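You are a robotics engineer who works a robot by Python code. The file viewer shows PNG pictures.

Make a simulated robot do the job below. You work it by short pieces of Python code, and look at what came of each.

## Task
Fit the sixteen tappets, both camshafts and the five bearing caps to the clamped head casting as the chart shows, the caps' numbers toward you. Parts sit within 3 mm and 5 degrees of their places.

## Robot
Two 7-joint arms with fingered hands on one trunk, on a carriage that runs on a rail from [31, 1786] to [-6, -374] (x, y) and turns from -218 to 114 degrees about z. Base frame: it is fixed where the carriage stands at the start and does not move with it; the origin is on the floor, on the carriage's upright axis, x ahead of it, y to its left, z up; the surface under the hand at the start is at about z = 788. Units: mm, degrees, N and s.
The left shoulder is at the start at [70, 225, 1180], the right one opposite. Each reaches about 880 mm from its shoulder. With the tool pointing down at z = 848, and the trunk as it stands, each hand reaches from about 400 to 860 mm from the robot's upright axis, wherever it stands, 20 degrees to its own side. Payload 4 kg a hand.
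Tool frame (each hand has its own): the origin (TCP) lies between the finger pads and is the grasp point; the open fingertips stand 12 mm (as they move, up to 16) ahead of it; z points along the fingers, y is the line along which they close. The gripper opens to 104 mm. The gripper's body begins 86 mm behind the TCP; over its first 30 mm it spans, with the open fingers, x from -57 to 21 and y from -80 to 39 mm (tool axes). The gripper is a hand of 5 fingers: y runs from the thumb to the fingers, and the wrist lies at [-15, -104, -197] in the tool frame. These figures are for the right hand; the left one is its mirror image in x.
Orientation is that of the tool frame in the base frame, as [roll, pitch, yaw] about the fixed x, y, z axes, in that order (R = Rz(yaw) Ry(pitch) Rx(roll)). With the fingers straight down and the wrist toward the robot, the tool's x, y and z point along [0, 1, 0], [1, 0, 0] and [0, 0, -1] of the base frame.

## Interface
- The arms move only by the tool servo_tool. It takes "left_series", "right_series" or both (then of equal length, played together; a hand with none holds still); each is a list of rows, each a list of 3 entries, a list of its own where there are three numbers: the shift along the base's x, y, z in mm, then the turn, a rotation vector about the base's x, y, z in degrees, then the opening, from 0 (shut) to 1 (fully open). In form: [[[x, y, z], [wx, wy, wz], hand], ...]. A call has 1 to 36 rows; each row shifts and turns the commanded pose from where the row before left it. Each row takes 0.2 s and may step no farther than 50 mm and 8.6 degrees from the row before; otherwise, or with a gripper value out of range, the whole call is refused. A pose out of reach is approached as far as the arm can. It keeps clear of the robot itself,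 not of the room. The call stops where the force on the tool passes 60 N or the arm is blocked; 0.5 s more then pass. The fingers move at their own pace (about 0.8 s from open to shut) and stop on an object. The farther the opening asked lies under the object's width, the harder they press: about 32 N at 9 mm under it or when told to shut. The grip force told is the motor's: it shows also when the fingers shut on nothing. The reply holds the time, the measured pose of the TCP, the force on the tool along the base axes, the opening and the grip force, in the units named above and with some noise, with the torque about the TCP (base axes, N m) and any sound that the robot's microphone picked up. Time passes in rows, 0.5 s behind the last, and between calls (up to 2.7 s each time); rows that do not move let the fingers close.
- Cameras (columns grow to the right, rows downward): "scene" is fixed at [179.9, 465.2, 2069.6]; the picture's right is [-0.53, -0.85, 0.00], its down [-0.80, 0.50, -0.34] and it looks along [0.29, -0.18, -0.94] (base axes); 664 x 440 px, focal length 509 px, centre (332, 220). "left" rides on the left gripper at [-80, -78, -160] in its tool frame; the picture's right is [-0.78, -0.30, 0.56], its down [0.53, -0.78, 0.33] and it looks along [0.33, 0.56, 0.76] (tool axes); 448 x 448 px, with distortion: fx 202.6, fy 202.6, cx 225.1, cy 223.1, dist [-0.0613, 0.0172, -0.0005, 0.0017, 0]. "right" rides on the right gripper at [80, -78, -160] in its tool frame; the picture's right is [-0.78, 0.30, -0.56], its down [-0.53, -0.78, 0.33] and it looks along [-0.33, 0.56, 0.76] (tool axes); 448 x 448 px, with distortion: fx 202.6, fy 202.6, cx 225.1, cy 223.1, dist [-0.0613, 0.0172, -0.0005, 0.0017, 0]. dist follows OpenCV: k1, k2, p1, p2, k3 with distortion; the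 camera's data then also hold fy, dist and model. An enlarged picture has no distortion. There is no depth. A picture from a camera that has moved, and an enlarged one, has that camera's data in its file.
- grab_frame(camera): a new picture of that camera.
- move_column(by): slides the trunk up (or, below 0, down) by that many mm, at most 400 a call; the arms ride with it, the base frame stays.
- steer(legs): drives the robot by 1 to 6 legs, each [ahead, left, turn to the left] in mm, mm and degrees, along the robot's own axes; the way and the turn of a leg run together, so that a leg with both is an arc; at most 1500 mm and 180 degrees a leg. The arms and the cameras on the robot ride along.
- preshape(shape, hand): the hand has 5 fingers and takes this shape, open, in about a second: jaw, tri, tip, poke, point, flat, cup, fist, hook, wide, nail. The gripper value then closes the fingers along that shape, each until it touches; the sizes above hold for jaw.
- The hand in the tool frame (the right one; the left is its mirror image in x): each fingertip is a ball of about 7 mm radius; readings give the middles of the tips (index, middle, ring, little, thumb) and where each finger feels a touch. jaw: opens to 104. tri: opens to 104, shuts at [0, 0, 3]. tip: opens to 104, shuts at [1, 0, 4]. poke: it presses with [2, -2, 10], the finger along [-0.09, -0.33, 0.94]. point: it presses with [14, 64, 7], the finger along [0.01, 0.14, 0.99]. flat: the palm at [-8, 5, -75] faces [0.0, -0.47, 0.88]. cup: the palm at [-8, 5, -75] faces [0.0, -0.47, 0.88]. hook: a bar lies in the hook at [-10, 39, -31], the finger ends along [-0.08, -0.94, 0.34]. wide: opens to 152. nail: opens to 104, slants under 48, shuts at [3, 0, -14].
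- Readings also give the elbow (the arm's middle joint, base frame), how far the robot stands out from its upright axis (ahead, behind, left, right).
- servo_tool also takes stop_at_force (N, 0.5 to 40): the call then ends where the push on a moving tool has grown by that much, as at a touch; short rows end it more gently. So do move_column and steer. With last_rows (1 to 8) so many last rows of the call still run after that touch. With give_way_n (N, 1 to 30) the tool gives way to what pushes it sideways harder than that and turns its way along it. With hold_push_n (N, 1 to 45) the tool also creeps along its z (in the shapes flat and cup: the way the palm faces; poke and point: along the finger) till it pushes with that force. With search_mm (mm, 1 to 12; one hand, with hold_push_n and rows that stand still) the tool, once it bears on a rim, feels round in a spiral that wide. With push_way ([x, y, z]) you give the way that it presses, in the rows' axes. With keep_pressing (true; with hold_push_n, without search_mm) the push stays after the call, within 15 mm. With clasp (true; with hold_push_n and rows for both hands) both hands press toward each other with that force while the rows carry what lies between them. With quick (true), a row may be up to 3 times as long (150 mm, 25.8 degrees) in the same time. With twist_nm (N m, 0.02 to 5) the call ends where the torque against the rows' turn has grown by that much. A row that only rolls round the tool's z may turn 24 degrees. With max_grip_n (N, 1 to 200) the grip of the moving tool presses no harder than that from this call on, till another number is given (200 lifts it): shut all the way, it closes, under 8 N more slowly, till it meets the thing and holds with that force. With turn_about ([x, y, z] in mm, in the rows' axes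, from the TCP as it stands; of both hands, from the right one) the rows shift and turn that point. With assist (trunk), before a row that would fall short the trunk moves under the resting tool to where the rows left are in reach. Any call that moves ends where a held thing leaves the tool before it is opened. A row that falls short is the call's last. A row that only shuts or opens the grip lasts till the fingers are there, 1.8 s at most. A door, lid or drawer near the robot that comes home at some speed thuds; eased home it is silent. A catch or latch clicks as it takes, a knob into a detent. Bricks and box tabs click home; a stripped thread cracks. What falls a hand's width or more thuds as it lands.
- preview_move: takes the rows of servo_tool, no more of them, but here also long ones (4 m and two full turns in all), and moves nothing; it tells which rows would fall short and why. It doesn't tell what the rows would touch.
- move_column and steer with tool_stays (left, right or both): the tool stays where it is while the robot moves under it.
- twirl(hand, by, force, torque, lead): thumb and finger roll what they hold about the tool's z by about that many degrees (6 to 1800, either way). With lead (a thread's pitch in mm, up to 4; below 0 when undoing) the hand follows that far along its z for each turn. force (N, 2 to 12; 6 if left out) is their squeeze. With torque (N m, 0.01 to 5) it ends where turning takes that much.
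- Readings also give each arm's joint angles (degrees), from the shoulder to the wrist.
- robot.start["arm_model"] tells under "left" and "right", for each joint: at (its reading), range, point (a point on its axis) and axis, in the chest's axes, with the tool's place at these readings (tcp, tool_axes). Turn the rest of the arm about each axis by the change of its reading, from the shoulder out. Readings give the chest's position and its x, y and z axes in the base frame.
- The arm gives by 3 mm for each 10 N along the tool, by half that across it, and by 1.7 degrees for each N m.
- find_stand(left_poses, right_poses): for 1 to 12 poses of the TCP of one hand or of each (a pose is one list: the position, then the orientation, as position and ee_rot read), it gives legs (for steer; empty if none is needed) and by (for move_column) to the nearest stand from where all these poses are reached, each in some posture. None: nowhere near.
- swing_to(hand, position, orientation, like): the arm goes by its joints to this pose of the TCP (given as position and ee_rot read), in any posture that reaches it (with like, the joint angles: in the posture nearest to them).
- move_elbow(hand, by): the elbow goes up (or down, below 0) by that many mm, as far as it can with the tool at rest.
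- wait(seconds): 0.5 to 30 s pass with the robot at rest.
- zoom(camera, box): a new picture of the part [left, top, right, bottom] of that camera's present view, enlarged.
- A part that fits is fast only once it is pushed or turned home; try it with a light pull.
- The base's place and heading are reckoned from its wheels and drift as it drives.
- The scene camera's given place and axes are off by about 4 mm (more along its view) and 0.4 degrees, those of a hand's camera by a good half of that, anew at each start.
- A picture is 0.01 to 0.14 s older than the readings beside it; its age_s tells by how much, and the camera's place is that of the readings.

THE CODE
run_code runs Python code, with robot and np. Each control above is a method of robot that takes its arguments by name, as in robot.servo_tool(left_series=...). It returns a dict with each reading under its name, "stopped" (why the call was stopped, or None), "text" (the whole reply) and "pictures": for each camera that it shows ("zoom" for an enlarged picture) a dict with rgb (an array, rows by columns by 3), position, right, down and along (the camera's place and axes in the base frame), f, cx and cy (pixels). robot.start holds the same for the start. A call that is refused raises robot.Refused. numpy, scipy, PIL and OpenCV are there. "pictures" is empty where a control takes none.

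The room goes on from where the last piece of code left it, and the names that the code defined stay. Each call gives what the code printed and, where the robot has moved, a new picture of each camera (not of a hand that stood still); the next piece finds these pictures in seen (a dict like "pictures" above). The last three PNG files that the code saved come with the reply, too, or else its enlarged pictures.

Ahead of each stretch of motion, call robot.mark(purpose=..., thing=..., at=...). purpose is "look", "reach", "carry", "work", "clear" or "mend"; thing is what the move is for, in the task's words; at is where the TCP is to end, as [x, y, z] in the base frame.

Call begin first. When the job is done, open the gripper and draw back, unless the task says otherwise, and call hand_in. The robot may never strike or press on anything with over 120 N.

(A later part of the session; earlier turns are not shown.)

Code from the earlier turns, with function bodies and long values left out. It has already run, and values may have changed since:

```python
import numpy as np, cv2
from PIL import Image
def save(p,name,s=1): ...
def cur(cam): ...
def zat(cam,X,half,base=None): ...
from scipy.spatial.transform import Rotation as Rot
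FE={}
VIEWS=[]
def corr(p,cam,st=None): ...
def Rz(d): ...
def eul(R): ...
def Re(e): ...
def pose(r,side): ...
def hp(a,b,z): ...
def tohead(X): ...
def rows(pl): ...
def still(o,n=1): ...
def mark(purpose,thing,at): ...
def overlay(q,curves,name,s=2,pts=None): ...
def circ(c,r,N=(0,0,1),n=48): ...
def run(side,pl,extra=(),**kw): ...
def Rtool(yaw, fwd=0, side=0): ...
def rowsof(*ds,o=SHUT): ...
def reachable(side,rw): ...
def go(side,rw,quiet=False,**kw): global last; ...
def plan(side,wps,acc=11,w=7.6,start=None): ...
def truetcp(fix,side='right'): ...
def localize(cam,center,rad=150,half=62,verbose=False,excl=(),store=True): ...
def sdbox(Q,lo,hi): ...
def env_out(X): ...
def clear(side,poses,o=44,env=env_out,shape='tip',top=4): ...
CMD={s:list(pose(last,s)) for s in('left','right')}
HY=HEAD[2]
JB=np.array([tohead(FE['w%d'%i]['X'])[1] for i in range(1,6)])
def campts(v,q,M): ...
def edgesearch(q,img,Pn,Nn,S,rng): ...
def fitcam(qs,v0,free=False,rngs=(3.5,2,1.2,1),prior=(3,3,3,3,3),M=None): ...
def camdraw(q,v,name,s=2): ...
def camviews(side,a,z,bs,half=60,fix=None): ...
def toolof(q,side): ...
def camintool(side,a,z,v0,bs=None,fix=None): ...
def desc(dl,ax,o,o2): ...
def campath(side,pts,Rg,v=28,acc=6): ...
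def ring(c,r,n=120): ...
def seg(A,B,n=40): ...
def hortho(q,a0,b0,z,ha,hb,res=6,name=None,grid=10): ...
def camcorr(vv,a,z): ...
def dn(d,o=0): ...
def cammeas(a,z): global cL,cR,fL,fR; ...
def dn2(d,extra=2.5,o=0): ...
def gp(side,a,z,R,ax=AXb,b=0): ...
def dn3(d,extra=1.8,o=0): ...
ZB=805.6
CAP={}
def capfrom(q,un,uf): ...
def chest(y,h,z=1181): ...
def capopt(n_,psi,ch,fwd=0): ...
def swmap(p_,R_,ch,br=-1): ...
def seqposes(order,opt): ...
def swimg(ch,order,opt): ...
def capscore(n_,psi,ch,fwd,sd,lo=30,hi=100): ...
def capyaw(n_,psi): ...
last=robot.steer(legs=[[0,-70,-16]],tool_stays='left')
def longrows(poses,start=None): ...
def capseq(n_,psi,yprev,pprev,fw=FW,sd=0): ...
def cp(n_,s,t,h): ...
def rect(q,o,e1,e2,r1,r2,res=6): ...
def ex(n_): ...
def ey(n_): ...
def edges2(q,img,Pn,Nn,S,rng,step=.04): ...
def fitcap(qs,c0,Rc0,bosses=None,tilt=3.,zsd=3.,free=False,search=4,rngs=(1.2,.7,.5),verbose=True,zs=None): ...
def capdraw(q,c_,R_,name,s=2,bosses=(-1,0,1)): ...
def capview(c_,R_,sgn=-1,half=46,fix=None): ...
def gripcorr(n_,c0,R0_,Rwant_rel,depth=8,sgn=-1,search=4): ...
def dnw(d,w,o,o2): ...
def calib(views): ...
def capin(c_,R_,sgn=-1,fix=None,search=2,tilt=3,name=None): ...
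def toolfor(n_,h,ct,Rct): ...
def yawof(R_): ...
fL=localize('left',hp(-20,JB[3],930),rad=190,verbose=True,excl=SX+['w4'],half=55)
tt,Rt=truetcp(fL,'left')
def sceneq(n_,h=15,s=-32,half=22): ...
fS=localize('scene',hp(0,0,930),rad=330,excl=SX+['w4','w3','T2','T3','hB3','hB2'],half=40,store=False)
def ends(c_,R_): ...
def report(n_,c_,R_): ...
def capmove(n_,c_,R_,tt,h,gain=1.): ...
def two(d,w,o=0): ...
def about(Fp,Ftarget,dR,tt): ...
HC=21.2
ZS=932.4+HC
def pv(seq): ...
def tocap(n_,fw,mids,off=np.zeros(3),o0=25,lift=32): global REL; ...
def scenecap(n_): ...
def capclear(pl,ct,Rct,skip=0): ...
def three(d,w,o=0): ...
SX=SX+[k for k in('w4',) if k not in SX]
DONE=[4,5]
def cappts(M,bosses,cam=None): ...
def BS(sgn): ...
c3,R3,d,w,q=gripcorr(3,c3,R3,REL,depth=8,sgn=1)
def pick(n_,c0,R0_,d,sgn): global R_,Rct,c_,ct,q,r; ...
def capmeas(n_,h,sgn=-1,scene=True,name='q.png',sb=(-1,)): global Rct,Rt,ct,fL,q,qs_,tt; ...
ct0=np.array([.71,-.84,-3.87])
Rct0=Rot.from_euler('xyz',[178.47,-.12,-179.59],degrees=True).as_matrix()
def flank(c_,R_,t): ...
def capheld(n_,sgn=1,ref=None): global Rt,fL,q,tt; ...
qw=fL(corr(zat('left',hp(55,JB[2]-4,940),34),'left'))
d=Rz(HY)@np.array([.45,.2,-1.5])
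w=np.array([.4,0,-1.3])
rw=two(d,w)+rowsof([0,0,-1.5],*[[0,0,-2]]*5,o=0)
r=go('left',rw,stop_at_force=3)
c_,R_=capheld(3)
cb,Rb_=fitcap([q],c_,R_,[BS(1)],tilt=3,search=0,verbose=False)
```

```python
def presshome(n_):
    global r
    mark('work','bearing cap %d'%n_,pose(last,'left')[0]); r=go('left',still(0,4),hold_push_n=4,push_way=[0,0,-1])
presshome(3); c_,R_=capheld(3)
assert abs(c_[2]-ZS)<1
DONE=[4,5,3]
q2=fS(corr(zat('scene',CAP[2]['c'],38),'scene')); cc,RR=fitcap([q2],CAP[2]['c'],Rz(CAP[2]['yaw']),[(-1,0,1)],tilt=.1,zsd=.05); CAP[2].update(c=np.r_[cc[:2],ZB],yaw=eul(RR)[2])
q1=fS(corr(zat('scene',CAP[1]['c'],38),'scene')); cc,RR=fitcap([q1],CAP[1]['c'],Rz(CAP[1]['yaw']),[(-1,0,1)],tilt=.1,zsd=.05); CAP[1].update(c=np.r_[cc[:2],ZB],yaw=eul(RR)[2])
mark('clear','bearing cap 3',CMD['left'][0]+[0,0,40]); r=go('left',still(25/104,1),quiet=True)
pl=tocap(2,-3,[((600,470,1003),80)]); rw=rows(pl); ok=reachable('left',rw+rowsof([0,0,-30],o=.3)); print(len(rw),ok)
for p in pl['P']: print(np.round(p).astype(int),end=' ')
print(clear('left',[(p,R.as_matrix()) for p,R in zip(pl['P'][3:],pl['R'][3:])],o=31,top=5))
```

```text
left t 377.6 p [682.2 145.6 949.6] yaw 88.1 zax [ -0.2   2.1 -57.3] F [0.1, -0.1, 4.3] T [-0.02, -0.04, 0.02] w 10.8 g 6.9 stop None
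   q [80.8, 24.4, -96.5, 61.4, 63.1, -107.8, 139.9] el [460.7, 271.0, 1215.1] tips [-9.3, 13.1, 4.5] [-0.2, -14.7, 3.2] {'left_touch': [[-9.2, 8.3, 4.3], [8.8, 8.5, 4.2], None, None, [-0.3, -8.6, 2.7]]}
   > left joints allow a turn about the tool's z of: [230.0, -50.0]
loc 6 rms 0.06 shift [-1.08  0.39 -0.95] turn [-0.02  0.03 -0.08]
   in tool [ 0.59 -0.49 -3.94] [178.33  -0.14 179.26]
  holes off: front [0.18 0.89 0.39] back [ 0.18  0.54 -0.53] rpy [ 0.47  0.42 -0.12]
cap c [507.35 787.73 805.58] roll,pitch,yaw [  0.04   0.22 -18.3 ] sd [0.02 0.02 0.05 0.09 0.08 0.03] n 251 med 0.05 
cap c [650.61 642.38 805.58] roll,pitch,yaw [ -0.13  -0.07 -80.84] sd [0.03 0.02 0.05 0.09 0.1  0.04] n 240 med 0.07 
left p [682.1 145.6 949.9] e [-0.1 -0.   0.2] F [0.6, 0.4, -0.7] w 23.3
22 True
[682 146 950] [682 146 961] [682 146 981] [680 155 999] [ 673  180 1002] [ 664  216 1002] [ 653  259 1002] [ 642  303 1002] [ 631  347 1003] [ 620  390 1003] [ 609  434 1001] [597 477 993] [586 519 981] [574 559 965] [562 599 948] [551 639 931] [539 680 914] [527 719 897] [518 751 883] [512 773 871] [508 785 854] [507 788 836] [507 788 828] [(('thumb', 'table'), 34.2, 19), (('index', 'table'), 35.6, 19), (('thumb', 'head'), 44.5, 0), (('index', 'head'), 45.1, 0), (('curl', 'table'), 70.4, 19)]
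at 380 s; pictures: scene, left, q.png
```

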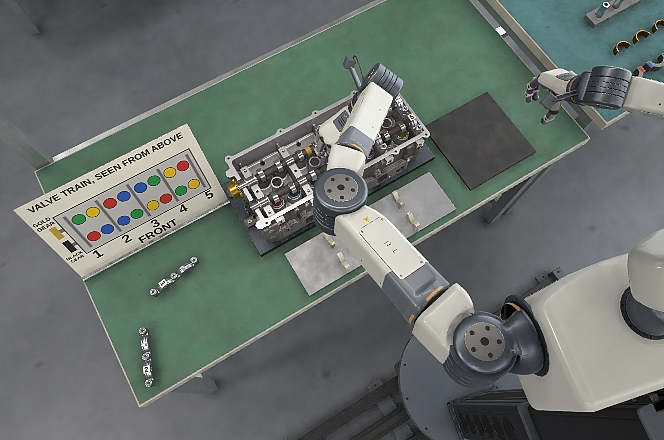

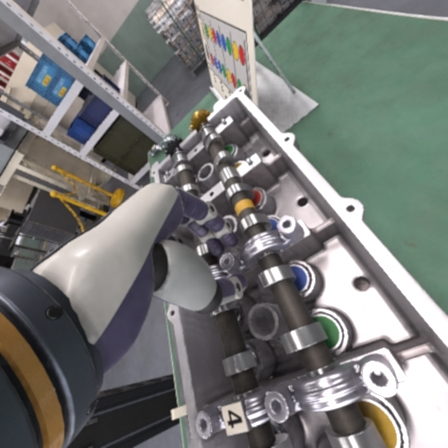

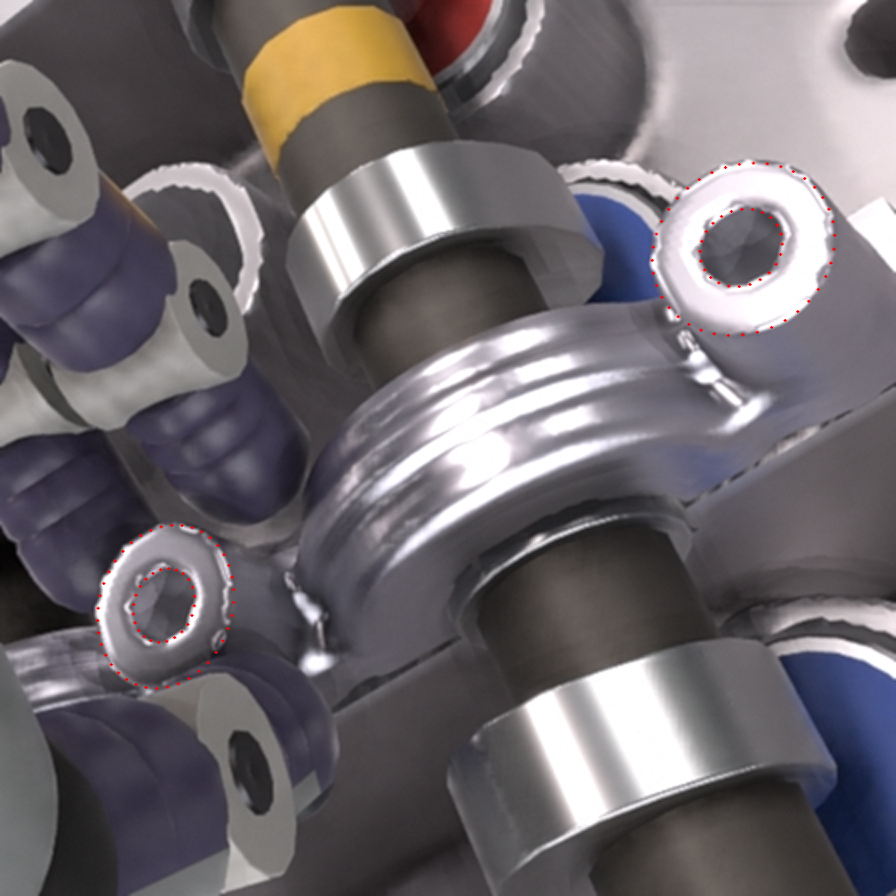

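```python
mark('reach','bearing cap 2',CAP[2]['c']-[0,0,4]); r=run('left',pl)
save(scenecap(3),'s.png',1.5)
c2,R2,d,w,q=gripcorr(2,CAP[2]['c']+[1.5,.5,-1.5],Rz(CAP[2]['yaw']),REL,depth=8,sgn=1); capdraw(q,c2,R2,'q0.png')
assert np.linalg.norm(d[:2])<6 and -33<d[2]<-17 and np.linalg.norm(w)<2
r=go('left',dnw(d,w,30/104,26/104))
c2,R2,d,w,q=gripcorr(2,c2,R2,REL,depth=8,sgn=1); q_open=q; capdraw(q,c2,R2,'q.png')
cb,Rb_=fitcap([q],c2,R2,[BS(1)],tilt=3,search=0)
```

```text
left t 384.9 p [506.9 787.  826.3] yaw 71.5 zax [  0.8   2.7 -57.2] F [0.0, -0.9, -0.5] T [-0.01, -0.02, 0.01] w 28.0 g 0.1 stop None
   q [64.7, 82.8, -122.2, 52.2, 68.2, -27.4, 92.7] el [263.1, 545.7, 1231.1] tips [-8.7, 22.3, 4.0] [-0.3, -23.2, 2.6] {}
   > left joints allow a turn about the tool's z of: [20.0, -50.0]
   err [-0.4 -0.7 -1.3] [-0.2  0.2 -0.2] 22 rows
  holes off: front [0.55 0.56 0.2 ] back [ 0.54 -0.52 -0.21] rpy [-0.02  0.19 -0.45]
cap c [508.07 788.42 803.61] roll,pitch,yaw [ -0.07   0.02 -18.39] sd [0.03 0.08 0.13 0.14 0.14 0.08] n 131 med 0.06 
grip pt in tool [-0.5 -1.9 30.2] move [  0.6  -0.6 -27.2] turn [ 0.1 -0.2  0.2]
left t 386.3 p [505.7 784.9 798.9] yaw 72.0 zax [  1.    3.1 -57.2] F [0.0, -0.6, 0.5] T [-0.01, 0.0, 0.0] w 27.7 g 0.0 stop None
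   q [59.1, 78.2, -123.3, 47.8, 69.7, -23.9, 97.5] el [278.4, 537.3, 1213.7] tips [-7.7, 19.8, 3.5] [0.3, -21.2, 3.3] {}
   > left joints allow a turn about the tool's z of: [20.0, -40.0]
cap c [507.2  787.67 803.45] roll,pitch,yaw [ -0.05   0.11 -18.47] sd [0.03 0.09 0.12 0.14 0.13 0.09] n 120 med 0.07 
grip pt in tool [-0.3  1.5  2.2] move [1.1 1.4 0.9] turn [-0.3  0.1 -0.4]
cap c [507.13 787.8  803.25] roll,pitch,yaw [  0.66   0.99 -17.94] sd [0.04 0.1  0.14 0.38 0.29 0.19] n 120 med 0.06
at 386 s; pictures: scene, left, s.png, q0.png, q.png
```

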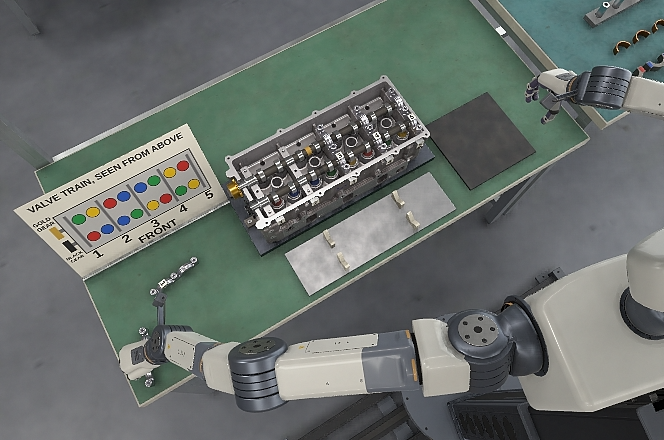

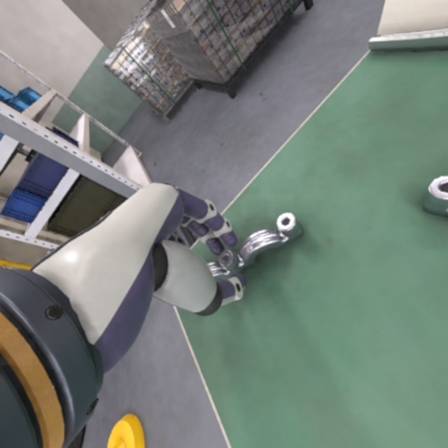

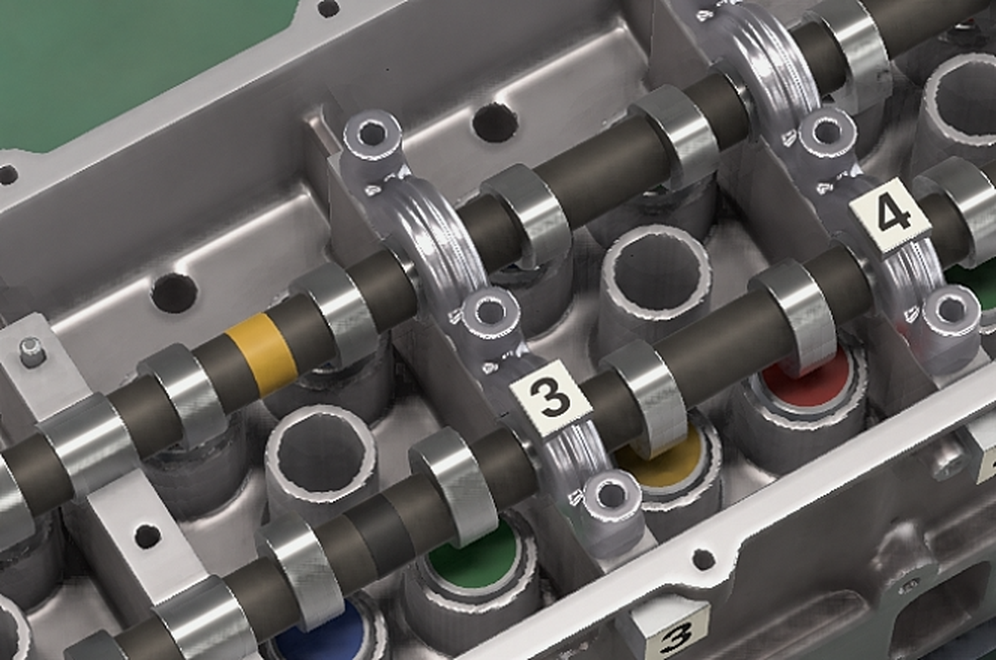

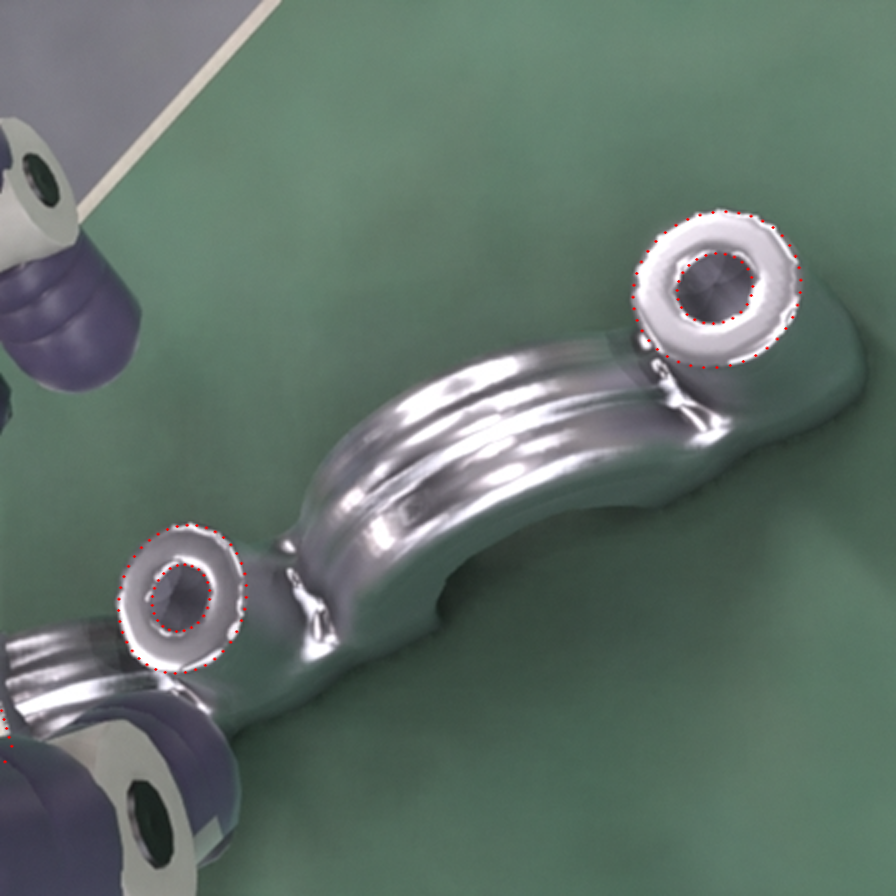

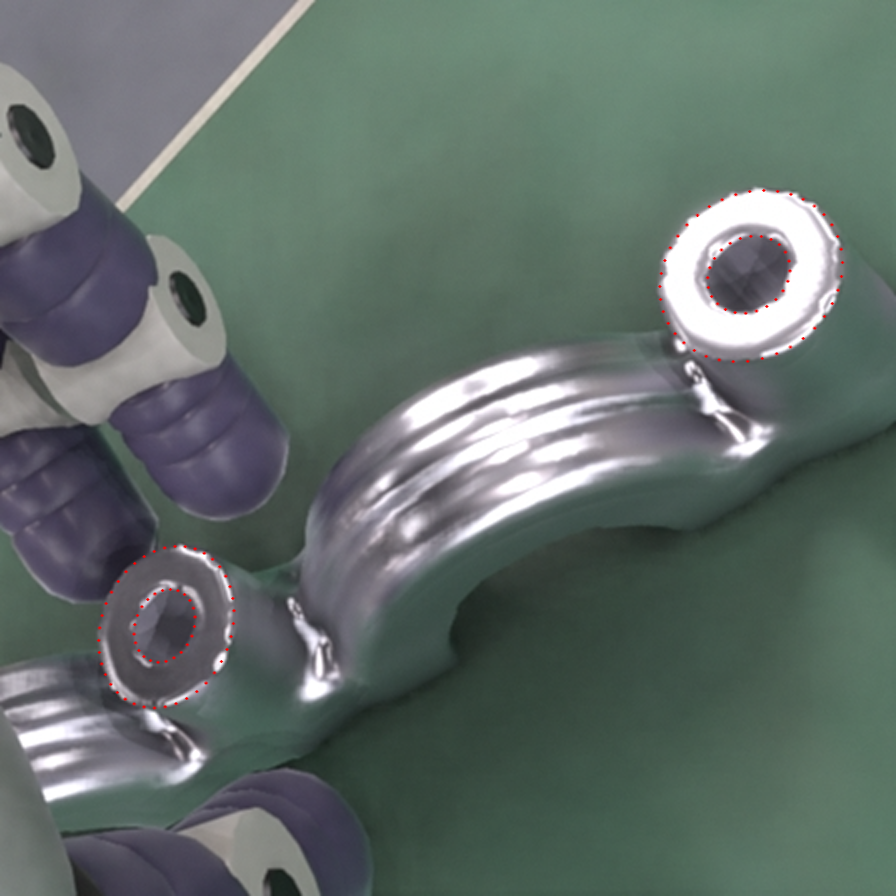

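```python
bias2=eul(Rb_)[:2]
pick(2,c2,R2,d,1)
def setref(c_,R_,q,bias):
    global ct0,Rct0
    e=eul(R_); Rg_=Rot.from_euler('xyz',[e[0]-bias[0],(e[1]-bias[1])*.5,e[2]],degrees=True).as_matrix()
    cc,RR=fitcap([q],c_,Rg_,[BS(1)],tilt=.1,search=1); tt,Rt=toolof(q,'left'); ct0,Rct0=Rt.T@(cc-tt),Rt.T@RR; print('ref',ct0,eul(Rct0))
setref(c_,R_,q,bias2)
pt_,Rt_=toolfor(2,19,ct0,Rct0); print(pt_,yawof(Rt_),Rt_[:,2]*57.3)
pl=plan('left',[dict(p=np.array([530,690,950.]),R=Rtool(75,-3),o=0,b=70),dict(p=np.array([600,480,1005.]),R=Rtool(82,-3),b=80),dict(p=pt_+[0,0,30],R=Rt_,b=22),dict(p=pt_,v=16)],acc=9)
rw=rows(pl); print(len(rw),reachable('left',rw+rowsof([0,0,-20],o=0)),capclear(pl,ct0,Rct0,3))
```

```text
left p [508.  787.3 798.1] e [ 0.  -0.1 -1.1] F [0.0, 0.0, 0.3] w 12.9
[[-7.8, 12.8, 3.7], [7.8, 12.3, 3.7], [25.1, -7.1, -58.8], [35.9, -8.3, -64.2], [-0.8, -14.0, 3.1]] [[-8.7, 7.9, 3.8], [8.5, 8.7, 3.9], None, None, [0.2, -8.6, 3.3]] 7.0
left t 389.1 p [509.6 788.6 838.1] yaw 72.0 zax [  1.    3.1 -57.2] F [-0.6, 0.2, -1.0] T [0.01, 0.0, 0.04] w 12.6 g 6.9 stop None
   q [65.4, 84.5, -119.4, 54.0, 65.6, -29.8, 92.7] el [253.7, 552.3, 1236.1] tips [-7.8, 12.8, 3.7] [-0.8, -14.0, 3.1] {'left_touch': [[-7.9, 7.1, 4.1], [7.9, 7.2, 4.3], None, None, [0.1, -8.8, 2.7]]}
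   > left joints allow a turn about the tool's z of: [20.0, -50.0]
[[-7.8, 12.8, 3.7], [7.8, 12.3, 3.7], [25.4, -5.6, -65.9], [36.8, -6.3, -70.0], [-0.8, -14.0, 3.1]] [[-7.9, 7.1, 4.1], [7.9, 7.2, 4.3], None, None, [0.1, -8.8, 2.7]]
cap c [508.53 788.69 843.39] roll,pitch,yaw [ -0.56   1.63 -17.3 ] sd [0.04 0.09 0.13 0.36 0.31 0.2 ] n 128 med 0.06 
   in tool [ 0.33 -0.74 -5.41] [176.1   -1.67 179.28]
cap c [508.57 788.62 843.52] roll,pitch,yaw [ -1.21   0.37 -18.06] sd [0.03 0.08 0.12 0.1  0.1  0.07] n 126 med 0.06 
ref [ 0.3 -0.8 -5.5] [175.5  -0.4 180. ]
[682.8 255.1 967.1] 88.84419949184962 [  0.4   4.5 -57.1]
19 True (np.float64(27.0446575282582), 12, array([ 629.4,  400.1, 1002.2]))
at 389 s; pictures: scene, left, q.png
```

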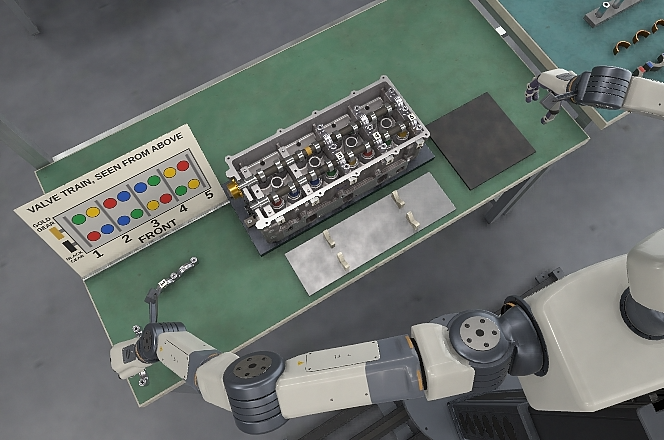

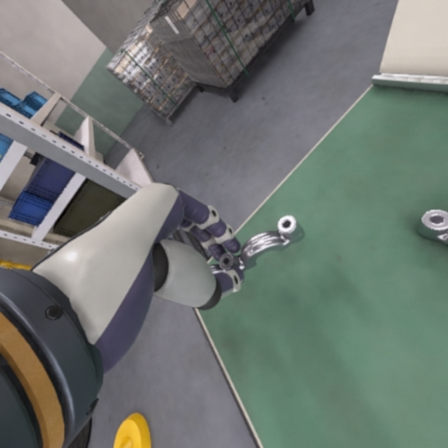

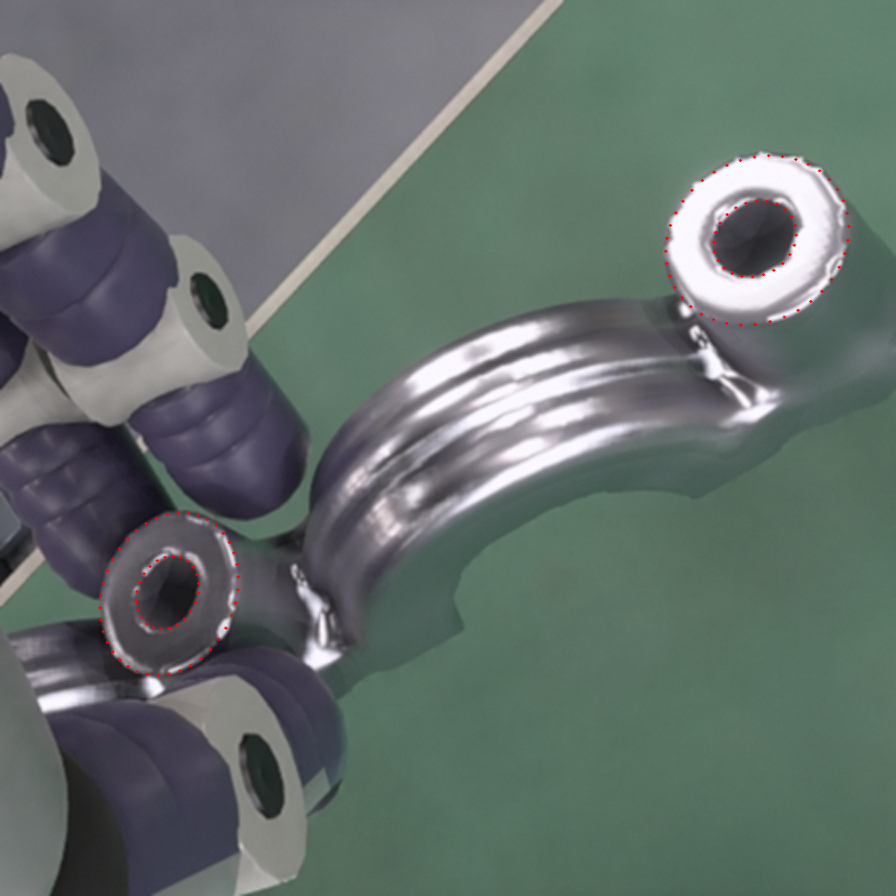

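```python
tt,Rt=toolof(q,'left'); ca,Ra=tt+Rt@ct0,Rt@Rct0
ims=[]
for qq,cc,RR in((q_open,c2,Rz(eul(R2)[2])),(q,ca,Ra)):
    ims.append(rect(qq,cc+RR@np.array([0,-7.9,-HC]),RR[:,0],RR[:,2],(0,75),(-8,22),16))
Image.fromarray(np.vstack(ims)).save('c.png')
```

```text
at 389 s; pictures: c.png
```

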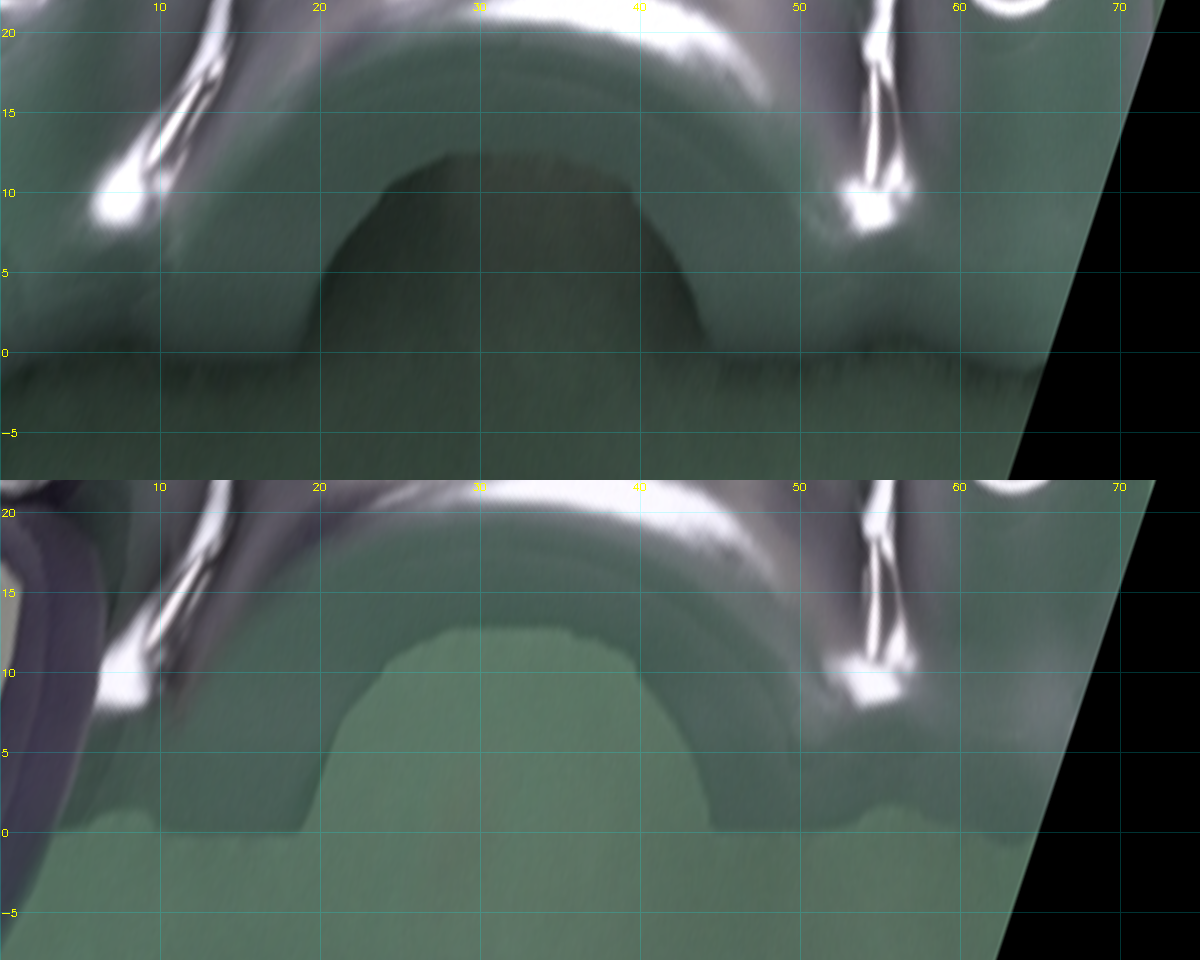

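```python
e=eul(Rct0); Rct0=Rot.from_euler('xyz',[176.1,e[1],e[2]],degrees=True).as_matrix()
pt_,Rt_=toolfor(2,18,ct0,Rct0)
pl=plan('left',[dict(p=np.array([530,690,950.]),R=Rtool(75,-3),o=0,b=70),dict(p=np.array([600,480,1005.]),R=Rtool(82,-3),b=80),dict(p=pt_+[0,0,30],R=Rt_,b=22),dict(p=pt_,v=16)],acc=9)
assert reachable('left',rows(pl)+rowsof([0,0,-20],o=0))
r=run('left',pl); print(r['left_fingertips'],r.get('left_touch'))
c_,R_=capheld(2)
cb,Rb_=fitcap([q],c_,R_,[BS(1)],tilt=3,search=0,verbose=False); print('in tool',Rt.T@(cb-tt),eul(Rt.T@Rb_)); report(2,cb,Rb_)
qs_=fS(sceneq(2,17,s=-20,half=30)); capdraw(qs_,c_,R_,'s.png',s=1.5);
```

```text
left t 393.4 p [683.  255.3 966.3] yaw 88.6 zax [  0.3   3.8 -57.2] F [0.2, -0.8, -0.4] T [0.02, -0.02, 0.02] w 12.6 g 7.4 stop None
   q [80.5, 39.5, -93.7, 71.7, 57.7, -108.3, 135.0] el [441.4, 359.7, 1217.8] tips [-7.8, 12.8, 3.7] [-0.8, -14.0, 3.1] {'left_touch': [[-8.3, 7.7, 4.6], [7.6, 7.4, 4.4], None, None, [0.5, -8.4, 2.7]]}
   > left joints allow a turn about the tool's z of: [230.0, -70.0]
   err [0.3 0.3 0.2] [-0.1  0.2 -0.2] 19 rows
[[-7.8, 12.8, 3.7], [7.8, 12.3, 3.7], [26.3, -5.4, -64.7], [36.3, -4.4, -69.2], [-0.8, -14.0, 3.1]] [[-8.3, 7.7, 4.6], [7.6, 7.4, 4.4], None, None, [0.5, -8.4, 2.7]]
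loc 3 rms 0.01 shift [-1.75  0.95 -0.51] turn [0.   0.09 0.05]
   in tool [ 0.01 -0.86 -5.31] [175.88  -0.39 179.66]
  holes off: front [-0.02  2.19 17.31] back [-0.02  2.31 16.67] rpy [-0.22  0.29  0.09]
in tool [ 0.1 -0.7 -5. ] [175.6  -0.9 179.4]
  holes off: front [-0.29  1.89 17.59] back [-0.3   2.69 15.9 ] rpy [-0.5   0.77  0.41]
at 393 s; pictures: scene, left, q.png, s.png
```

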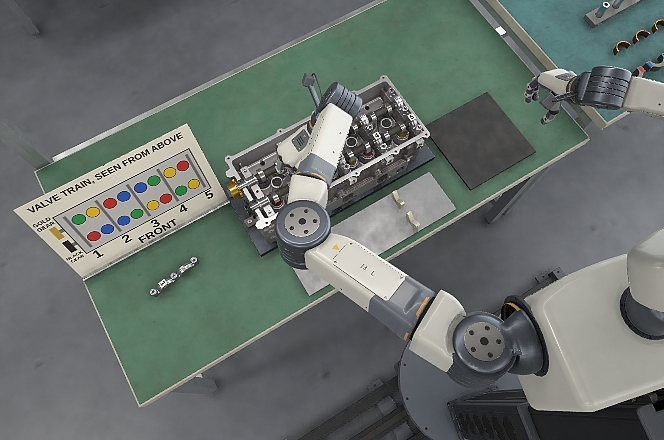

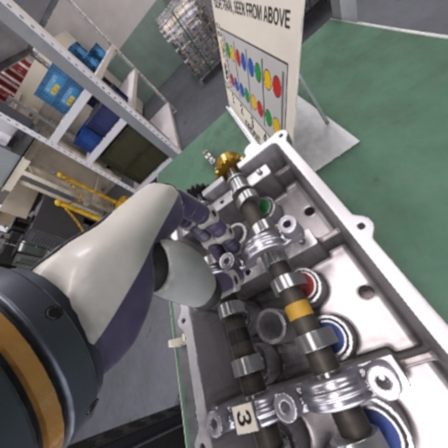

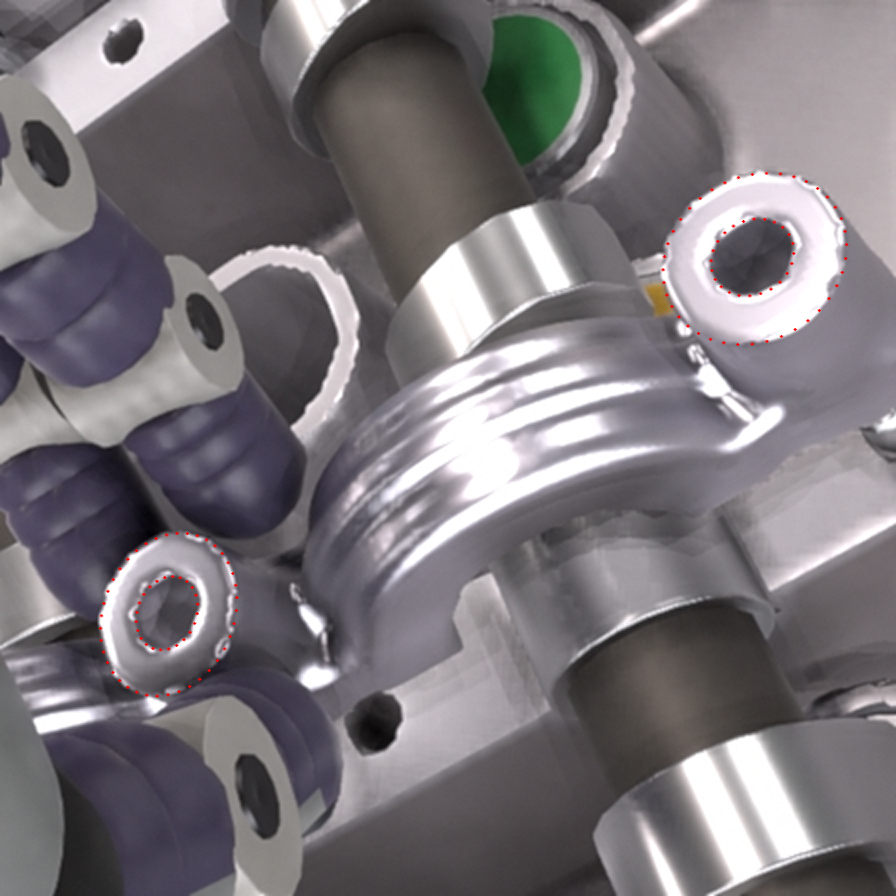

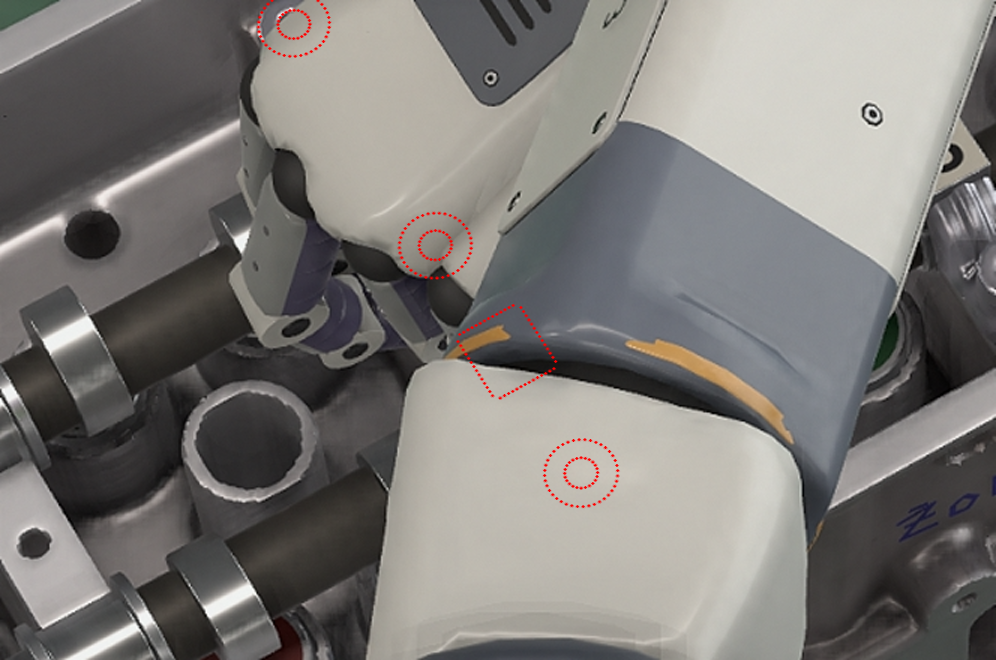

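```python
print(list(VIEWS[-1]['obs']))
qs3=[fL(corr(zat('left',hp(a,JB[2],ZS),52),'left')) for a in(45,-35)]
cc,RR=fitcap(qs3,hp(.5,JB[2],ZS),Rz(HY-.5),[(1,0,'x'),(-1,0)],tilt=.1,zsd=3,search=2); report(3,cc,RR)
qw=fL(corr(zat('left',hp(35,JB[1]-4,935),50),'left'))
overlay(qw,[(circ(hp(63,JB[1],932.4),3.2),(0,255,255)),(circ(hp(0,JB[1],932.4),3.5),(0,255,255)),(np.array([hp(a,JB[1]-8.5,932.4) for a in np.linspace(-20,72,60)]),(0,255,255)),(flank(c_,R_,-7.9),(255,0,0))],'q1.png');
```

```text
['w1', 'hB2', 'hF2']
cap c [680.82 146.1  953.52] roll,pitch,yaw [-0.01 -0.05 -1.4 ] sd [0.06 0.02 0.11 0.09 0.06 0.02] n 225 med 0.07 
  holes off: front [ 0.37  0.51 -0.14] back [ 0.36 -0.24 -0.03] rpy [-0.01 -0.05 -0.31]
at 393 s; pictures: q1.png
```

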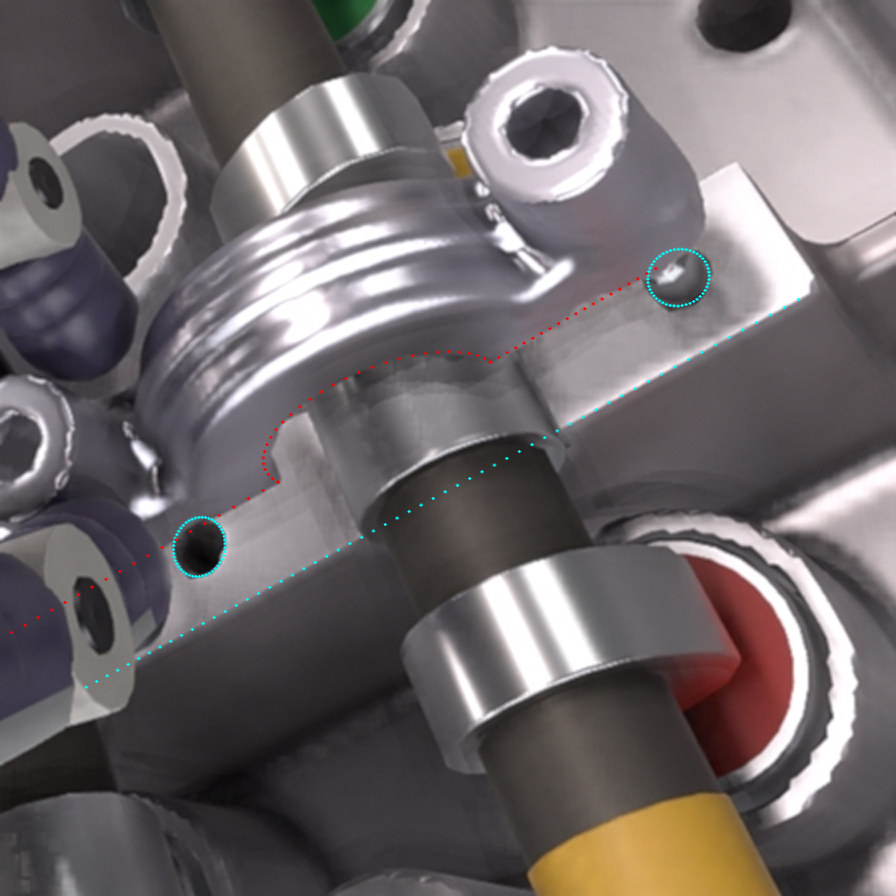

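```python
def addcapfe(n_,cc,RR):
    for k,s in zip('fmb',(-63,0,63)): FE['wc%d%s'%(n_,k)]=dict(X=cc+RR@np.array([s,0,0.]),r=7.82,pol=-1)
addcapfe(3,cc,RR)
d,w=capmove(2,c_,R_,tt,9.8); print(d,w)
r=go('left',three(d,w))
c_,R_=capheld(2); print(list(VIEWS[-1]['obs']))
cb,Rb_=fitcap([q],c_,R_,[BS(1)],tilt=3,search=0,verbose=False); print('in tool',Rt.T@(cb-tt),eul(Rt.T@Rb_)); report(2,cb,Rb_)
```

```text
[-0.1 -2.3 -7.2] [ 0.2 -0.3 -0.1]
left t 394.4 p [681.9 253.3 958.9] yaw 88.6 zax [  0.5   4.3 -57.1] F [0.2, -0.4, -1.1] T [0.0, 0.0, -0.01] w 12.6 g 7.0 stop None
   q [79.8, 39.0, -93.8, 71.6, 57.2, -108.0, 135.7] el [442.0, 357.9, 1215.0] tips [-7.8, 12.8, 3.7] [-0.8, -14.0, 3.1] {'left_touch': [[-7.3, 7.3, 4.5], [8.2, 6.6, 4.6], None, None, [0.8, -7.8, 2.8]]}
   > left joints allow a turn about the tool's z of: [230.0, -70.0]
loc 4 rms 0.01 shift [-1.55  0.82 -0.4 ] turn [ 0.04  0.08 -0.01]
   in tool [-0.02 -0.88 -5.37] [175.82  -0.48 179.66]
  holes off: front [-0.5   0.06 10.89] back [-0.5   0.13 10.56] rpy [0.12 0.15 0.07]
['w1', 'wc3m', 'hB2', 'hF2']
in tool [ 0.1 -0.8 -5.2] [175.1  -0.8 179.5]
  holes off: front [-0.69 -0.25 10.97] back [-0.69  0.21 10.08] rpy [-0.56  0.41  0.25]
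at 394 s; pictures: scene, left, q.png
```

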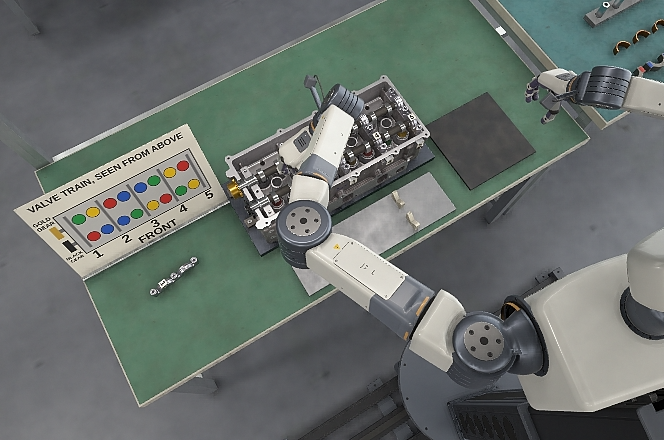

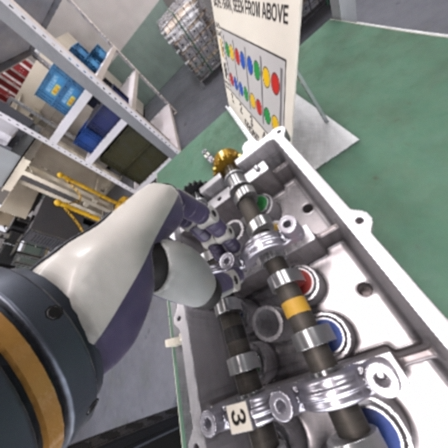

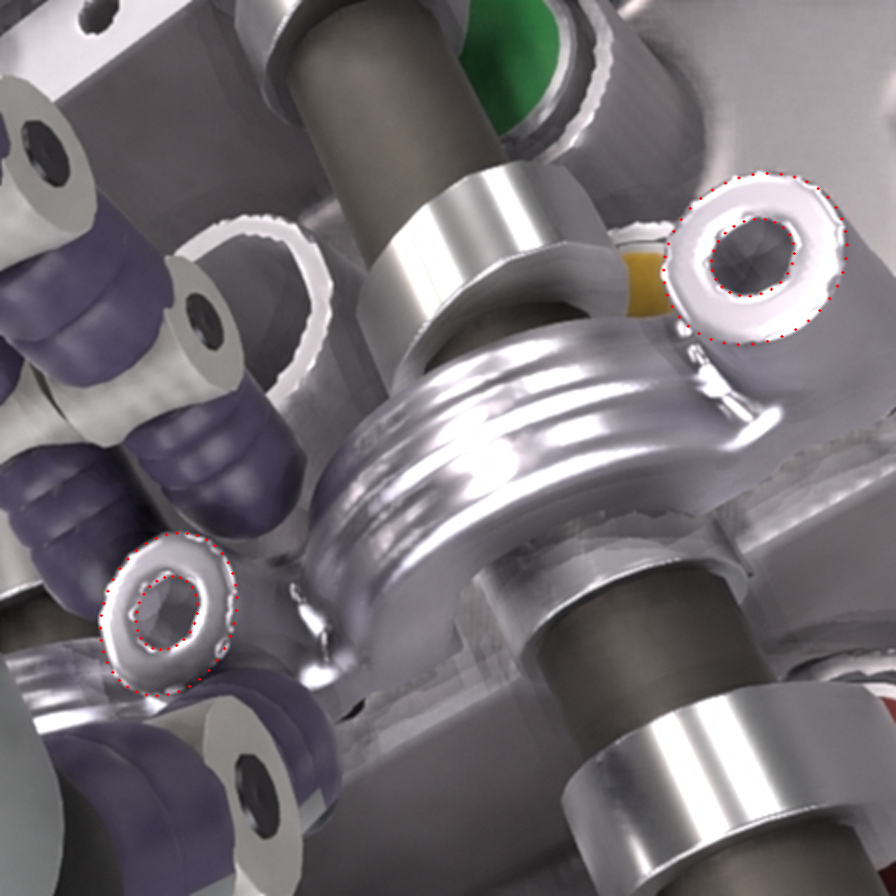

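```python
r=go('left',rowsof([.5,0,-1.5],*[[0,0,-2]]*5,o=0),stop_at_force=3)
c_,R_=capheld(2)
if c_[2]-ZS<1.8:
    presshome(2); c_,R_=capheld(2)
```

```text
left t 395.9 p [682.1 252.2 948.3] yaw 88.6 zax [  0.6   4.3 -57.1] F [-0.7, 0.7, 1.4] T [0.04, 0.0, 0.02] w 12.6 g 6.1 stop None
   q [78.8, 38.6, -93.8, 70.7, 56.7, -107.1, 136.0] el [444.6, 354.2, 1210.6] tips [-8.5, 12.1, 3.7] [-1.2, -15.6, 2.7] {'left_touch': [[-9.0, 6.8, 2.8], [7.8, 6.8, 4.2], None, None, [-1.0, -9.2, 2.8]]}
   > left joints allow a turn about the tool's z of: [230.0, -70.0]
loc 4 rms 0.01 shift [-1.25  0.38  1.4 ] turn [0.05 0.08 0.11]
   in tool [-0.37 -1.35 -5.55] [176.1   -0.57 179.58]
  holes off: front [-0.26 -1.04  0.86] back [-0.26 -0.77  0.37] rpy [0.44 0.23 0.16]
left t 396.9 p [683.3 252.8 948.5] yaw 88.6 zax [  0.6   4.2 -57.1] F [-0.3, 1.7, 3.2] T [0.02, 0.03, -0.01] w 12.7 g 6.9 stop None
   q [78.7, 38.6, -93.8, 70.7, 56.6, -107.0, 136.0] el [443.6, 354.3, 1212.3] tips [-8.5, 12.1, 3.7] [-1.2, -15.6, 2.7] {'left_touch': [[-9.1, 6.9, 3.5], [8.3, 7.1, 4.0], None, None, [-0.4, -9.2, 2.7]]}
   > left joints allow a turn about the tool's z of: [230.0, -70.0]
loc 5 rms 0.05 shift [-1.25  0.2   1.43] turn [0.07 0.   0.08]
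   in tool [-0.39 -0.98 -5.67] [175.95  -0.69 179.55]
  holes off: front [-0.37 -0.67  0.36] back [-0.37 -0.38 -0.07] rpy [0.29 0.2  0.17]
at 397 s; pictures: scene, left, q.png
```

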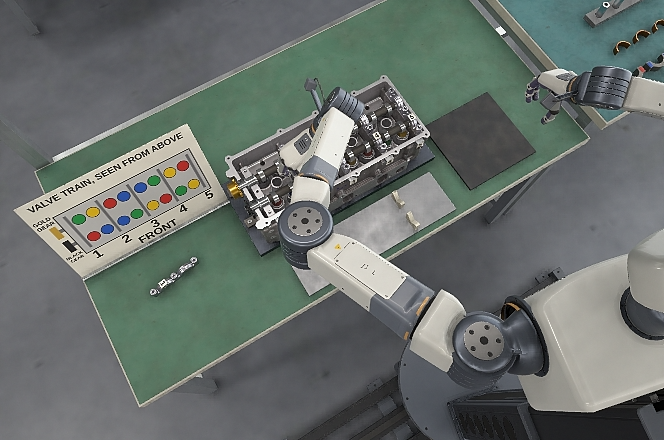

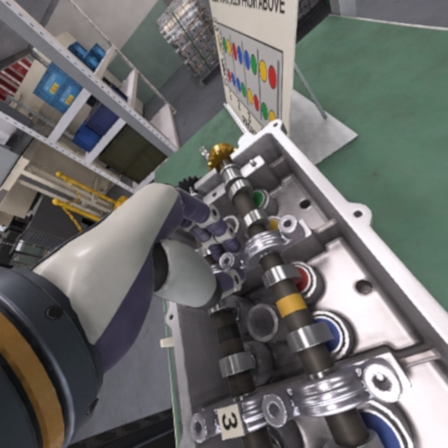

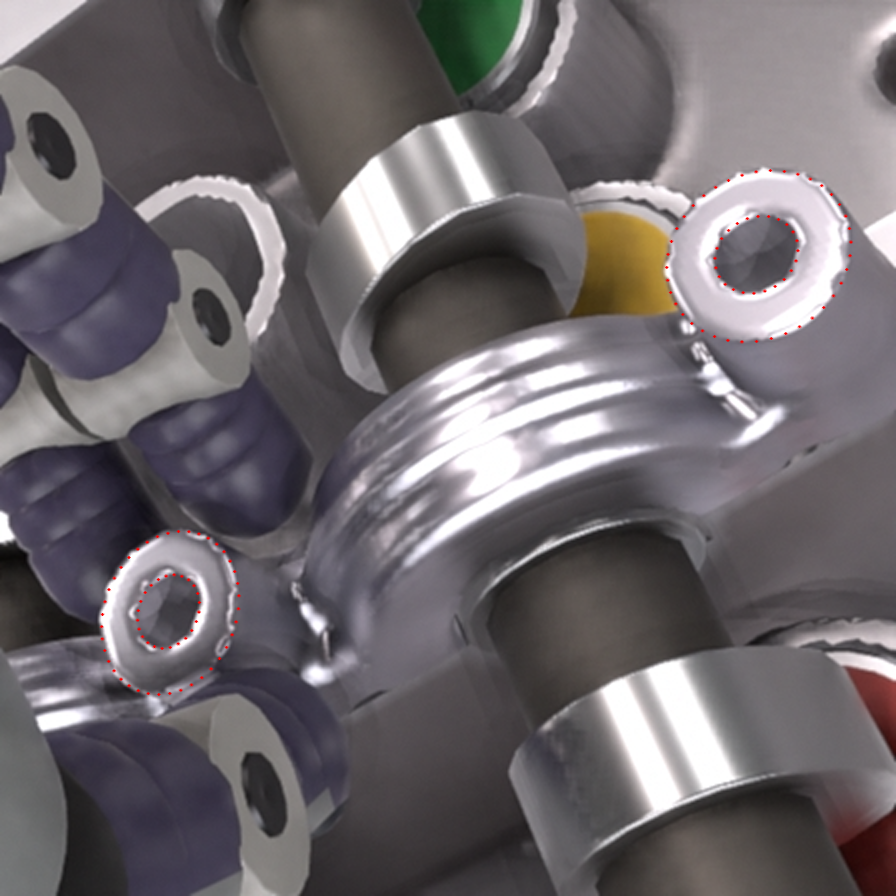

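```python
DONE=[4,5,3,2]
mark('clear','bearing cap 2',CMD['left'][0]+[0,0,40]); r=go('left',still(25/104,1),quiet=True)
pl=tocap(1,-3,[((655,520,1003),35)]); rw=rows(pl); ok=reachable('left',rw+rowsof([0,0,-30],o=.3)); print(len(rw),ok)
for p in pl['P']: print(np.round(p).astype(int),end=' ')
def env2(X):
    e=env_out(X); Qh=tohead(X); e['gears']=sdbox(Qh,[-60,245,900],[60,280,959]); e['chart']=sdbox(X,[760,418,780],[900,850,1030]); e.pop('cams'); return e
cl=clear('left',[(p,R.as_matrix()) for p,R in zip(pl['P'][3:],pl['R'][3:])],o=31,env=env2,top=6); print(cl)
assert ok and cl[0][1]>20
mark('reach','bearing cap 1',CAP[1]['c']-[0,0,4]); r=run('left',pl)
save(scenecap(2),'s.png',1.5)
c1,R1,d,w,q=gripcorr(1,CAP[1]['c']+[1,.5,-1.5],Rz(CAP[1]['yaw']),REL,depth=6.6,sgn=1); capdraw(q,c1,R1,'q0.png');
```

```text
left p [682.9 252.7 947.1] e [-0.2 -0.1 -0.8] F [0.2, -0.2, -0.5] w 24.7
18 True
[683 253 948] [683 253 959] [683 253 980] [682 264 998] [ 681  277 1000] [ 677  309 1001] [ 673  347 1001] [ 669  385 1001] [ 665  423 1002] [ 661  459 1001] [658 491 996] [656 525 982] [654 562 955] [652 594 921] [651 620 893] [651 632 875] [651 640 855] [651 642 836] [651 642 828] [(('thumb', 'gears'), 32.0, 5), (('index', 'gears'), 33.4, 4), (('thumb', 'table'), 34.2, 15), (('index', 'table'), 35.6, 15), (('thumb', 'head'), 42.5, 0), (('index', 'head'), 44.8, 0)]
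left t 402.4 p [652.4 644.3 824.9] yaw 9.2 zax [  3.1   0.5 -57.2] F [0.0, -0.1, 0.4] T [0.01, 0.0, 0.03] w 29.4 g 0.0 stop None
   q [49.1, 73.6, -89.7, 43.4, 140.7, -18.4, -36.3] el [294.2, 526.3, 1189.8] tips [-8.6, 22.1, 3.8] [-0.1, -23.4, 2.6] {}
   > left joints allow a turn about the tool's z of: [20.0, 0.0]
   err [ 1.8  2.  -2.7] [ 0.  -0.1  0. ] 18 rows
  holes off: front [-0.1  -0.86  0.16] back [-0.1  -0.82 -0.17] rpy [0.23 0.15 0.06]
cap c [651.25 643.13 803.15] roll,pitch,yaw [ -0.12   0.06 -80.81] sd [0.06 0.05 0.12 0.14 0.14 0.08] n 131 med 0.07 
grip pt in tool [-2.5 -2.6 28. ] move [ -0.6  -2.9 -25.1] turn [-0.1  0.   0. ]
at 402 s; pictures: scene, left, s.png, q0.png
```

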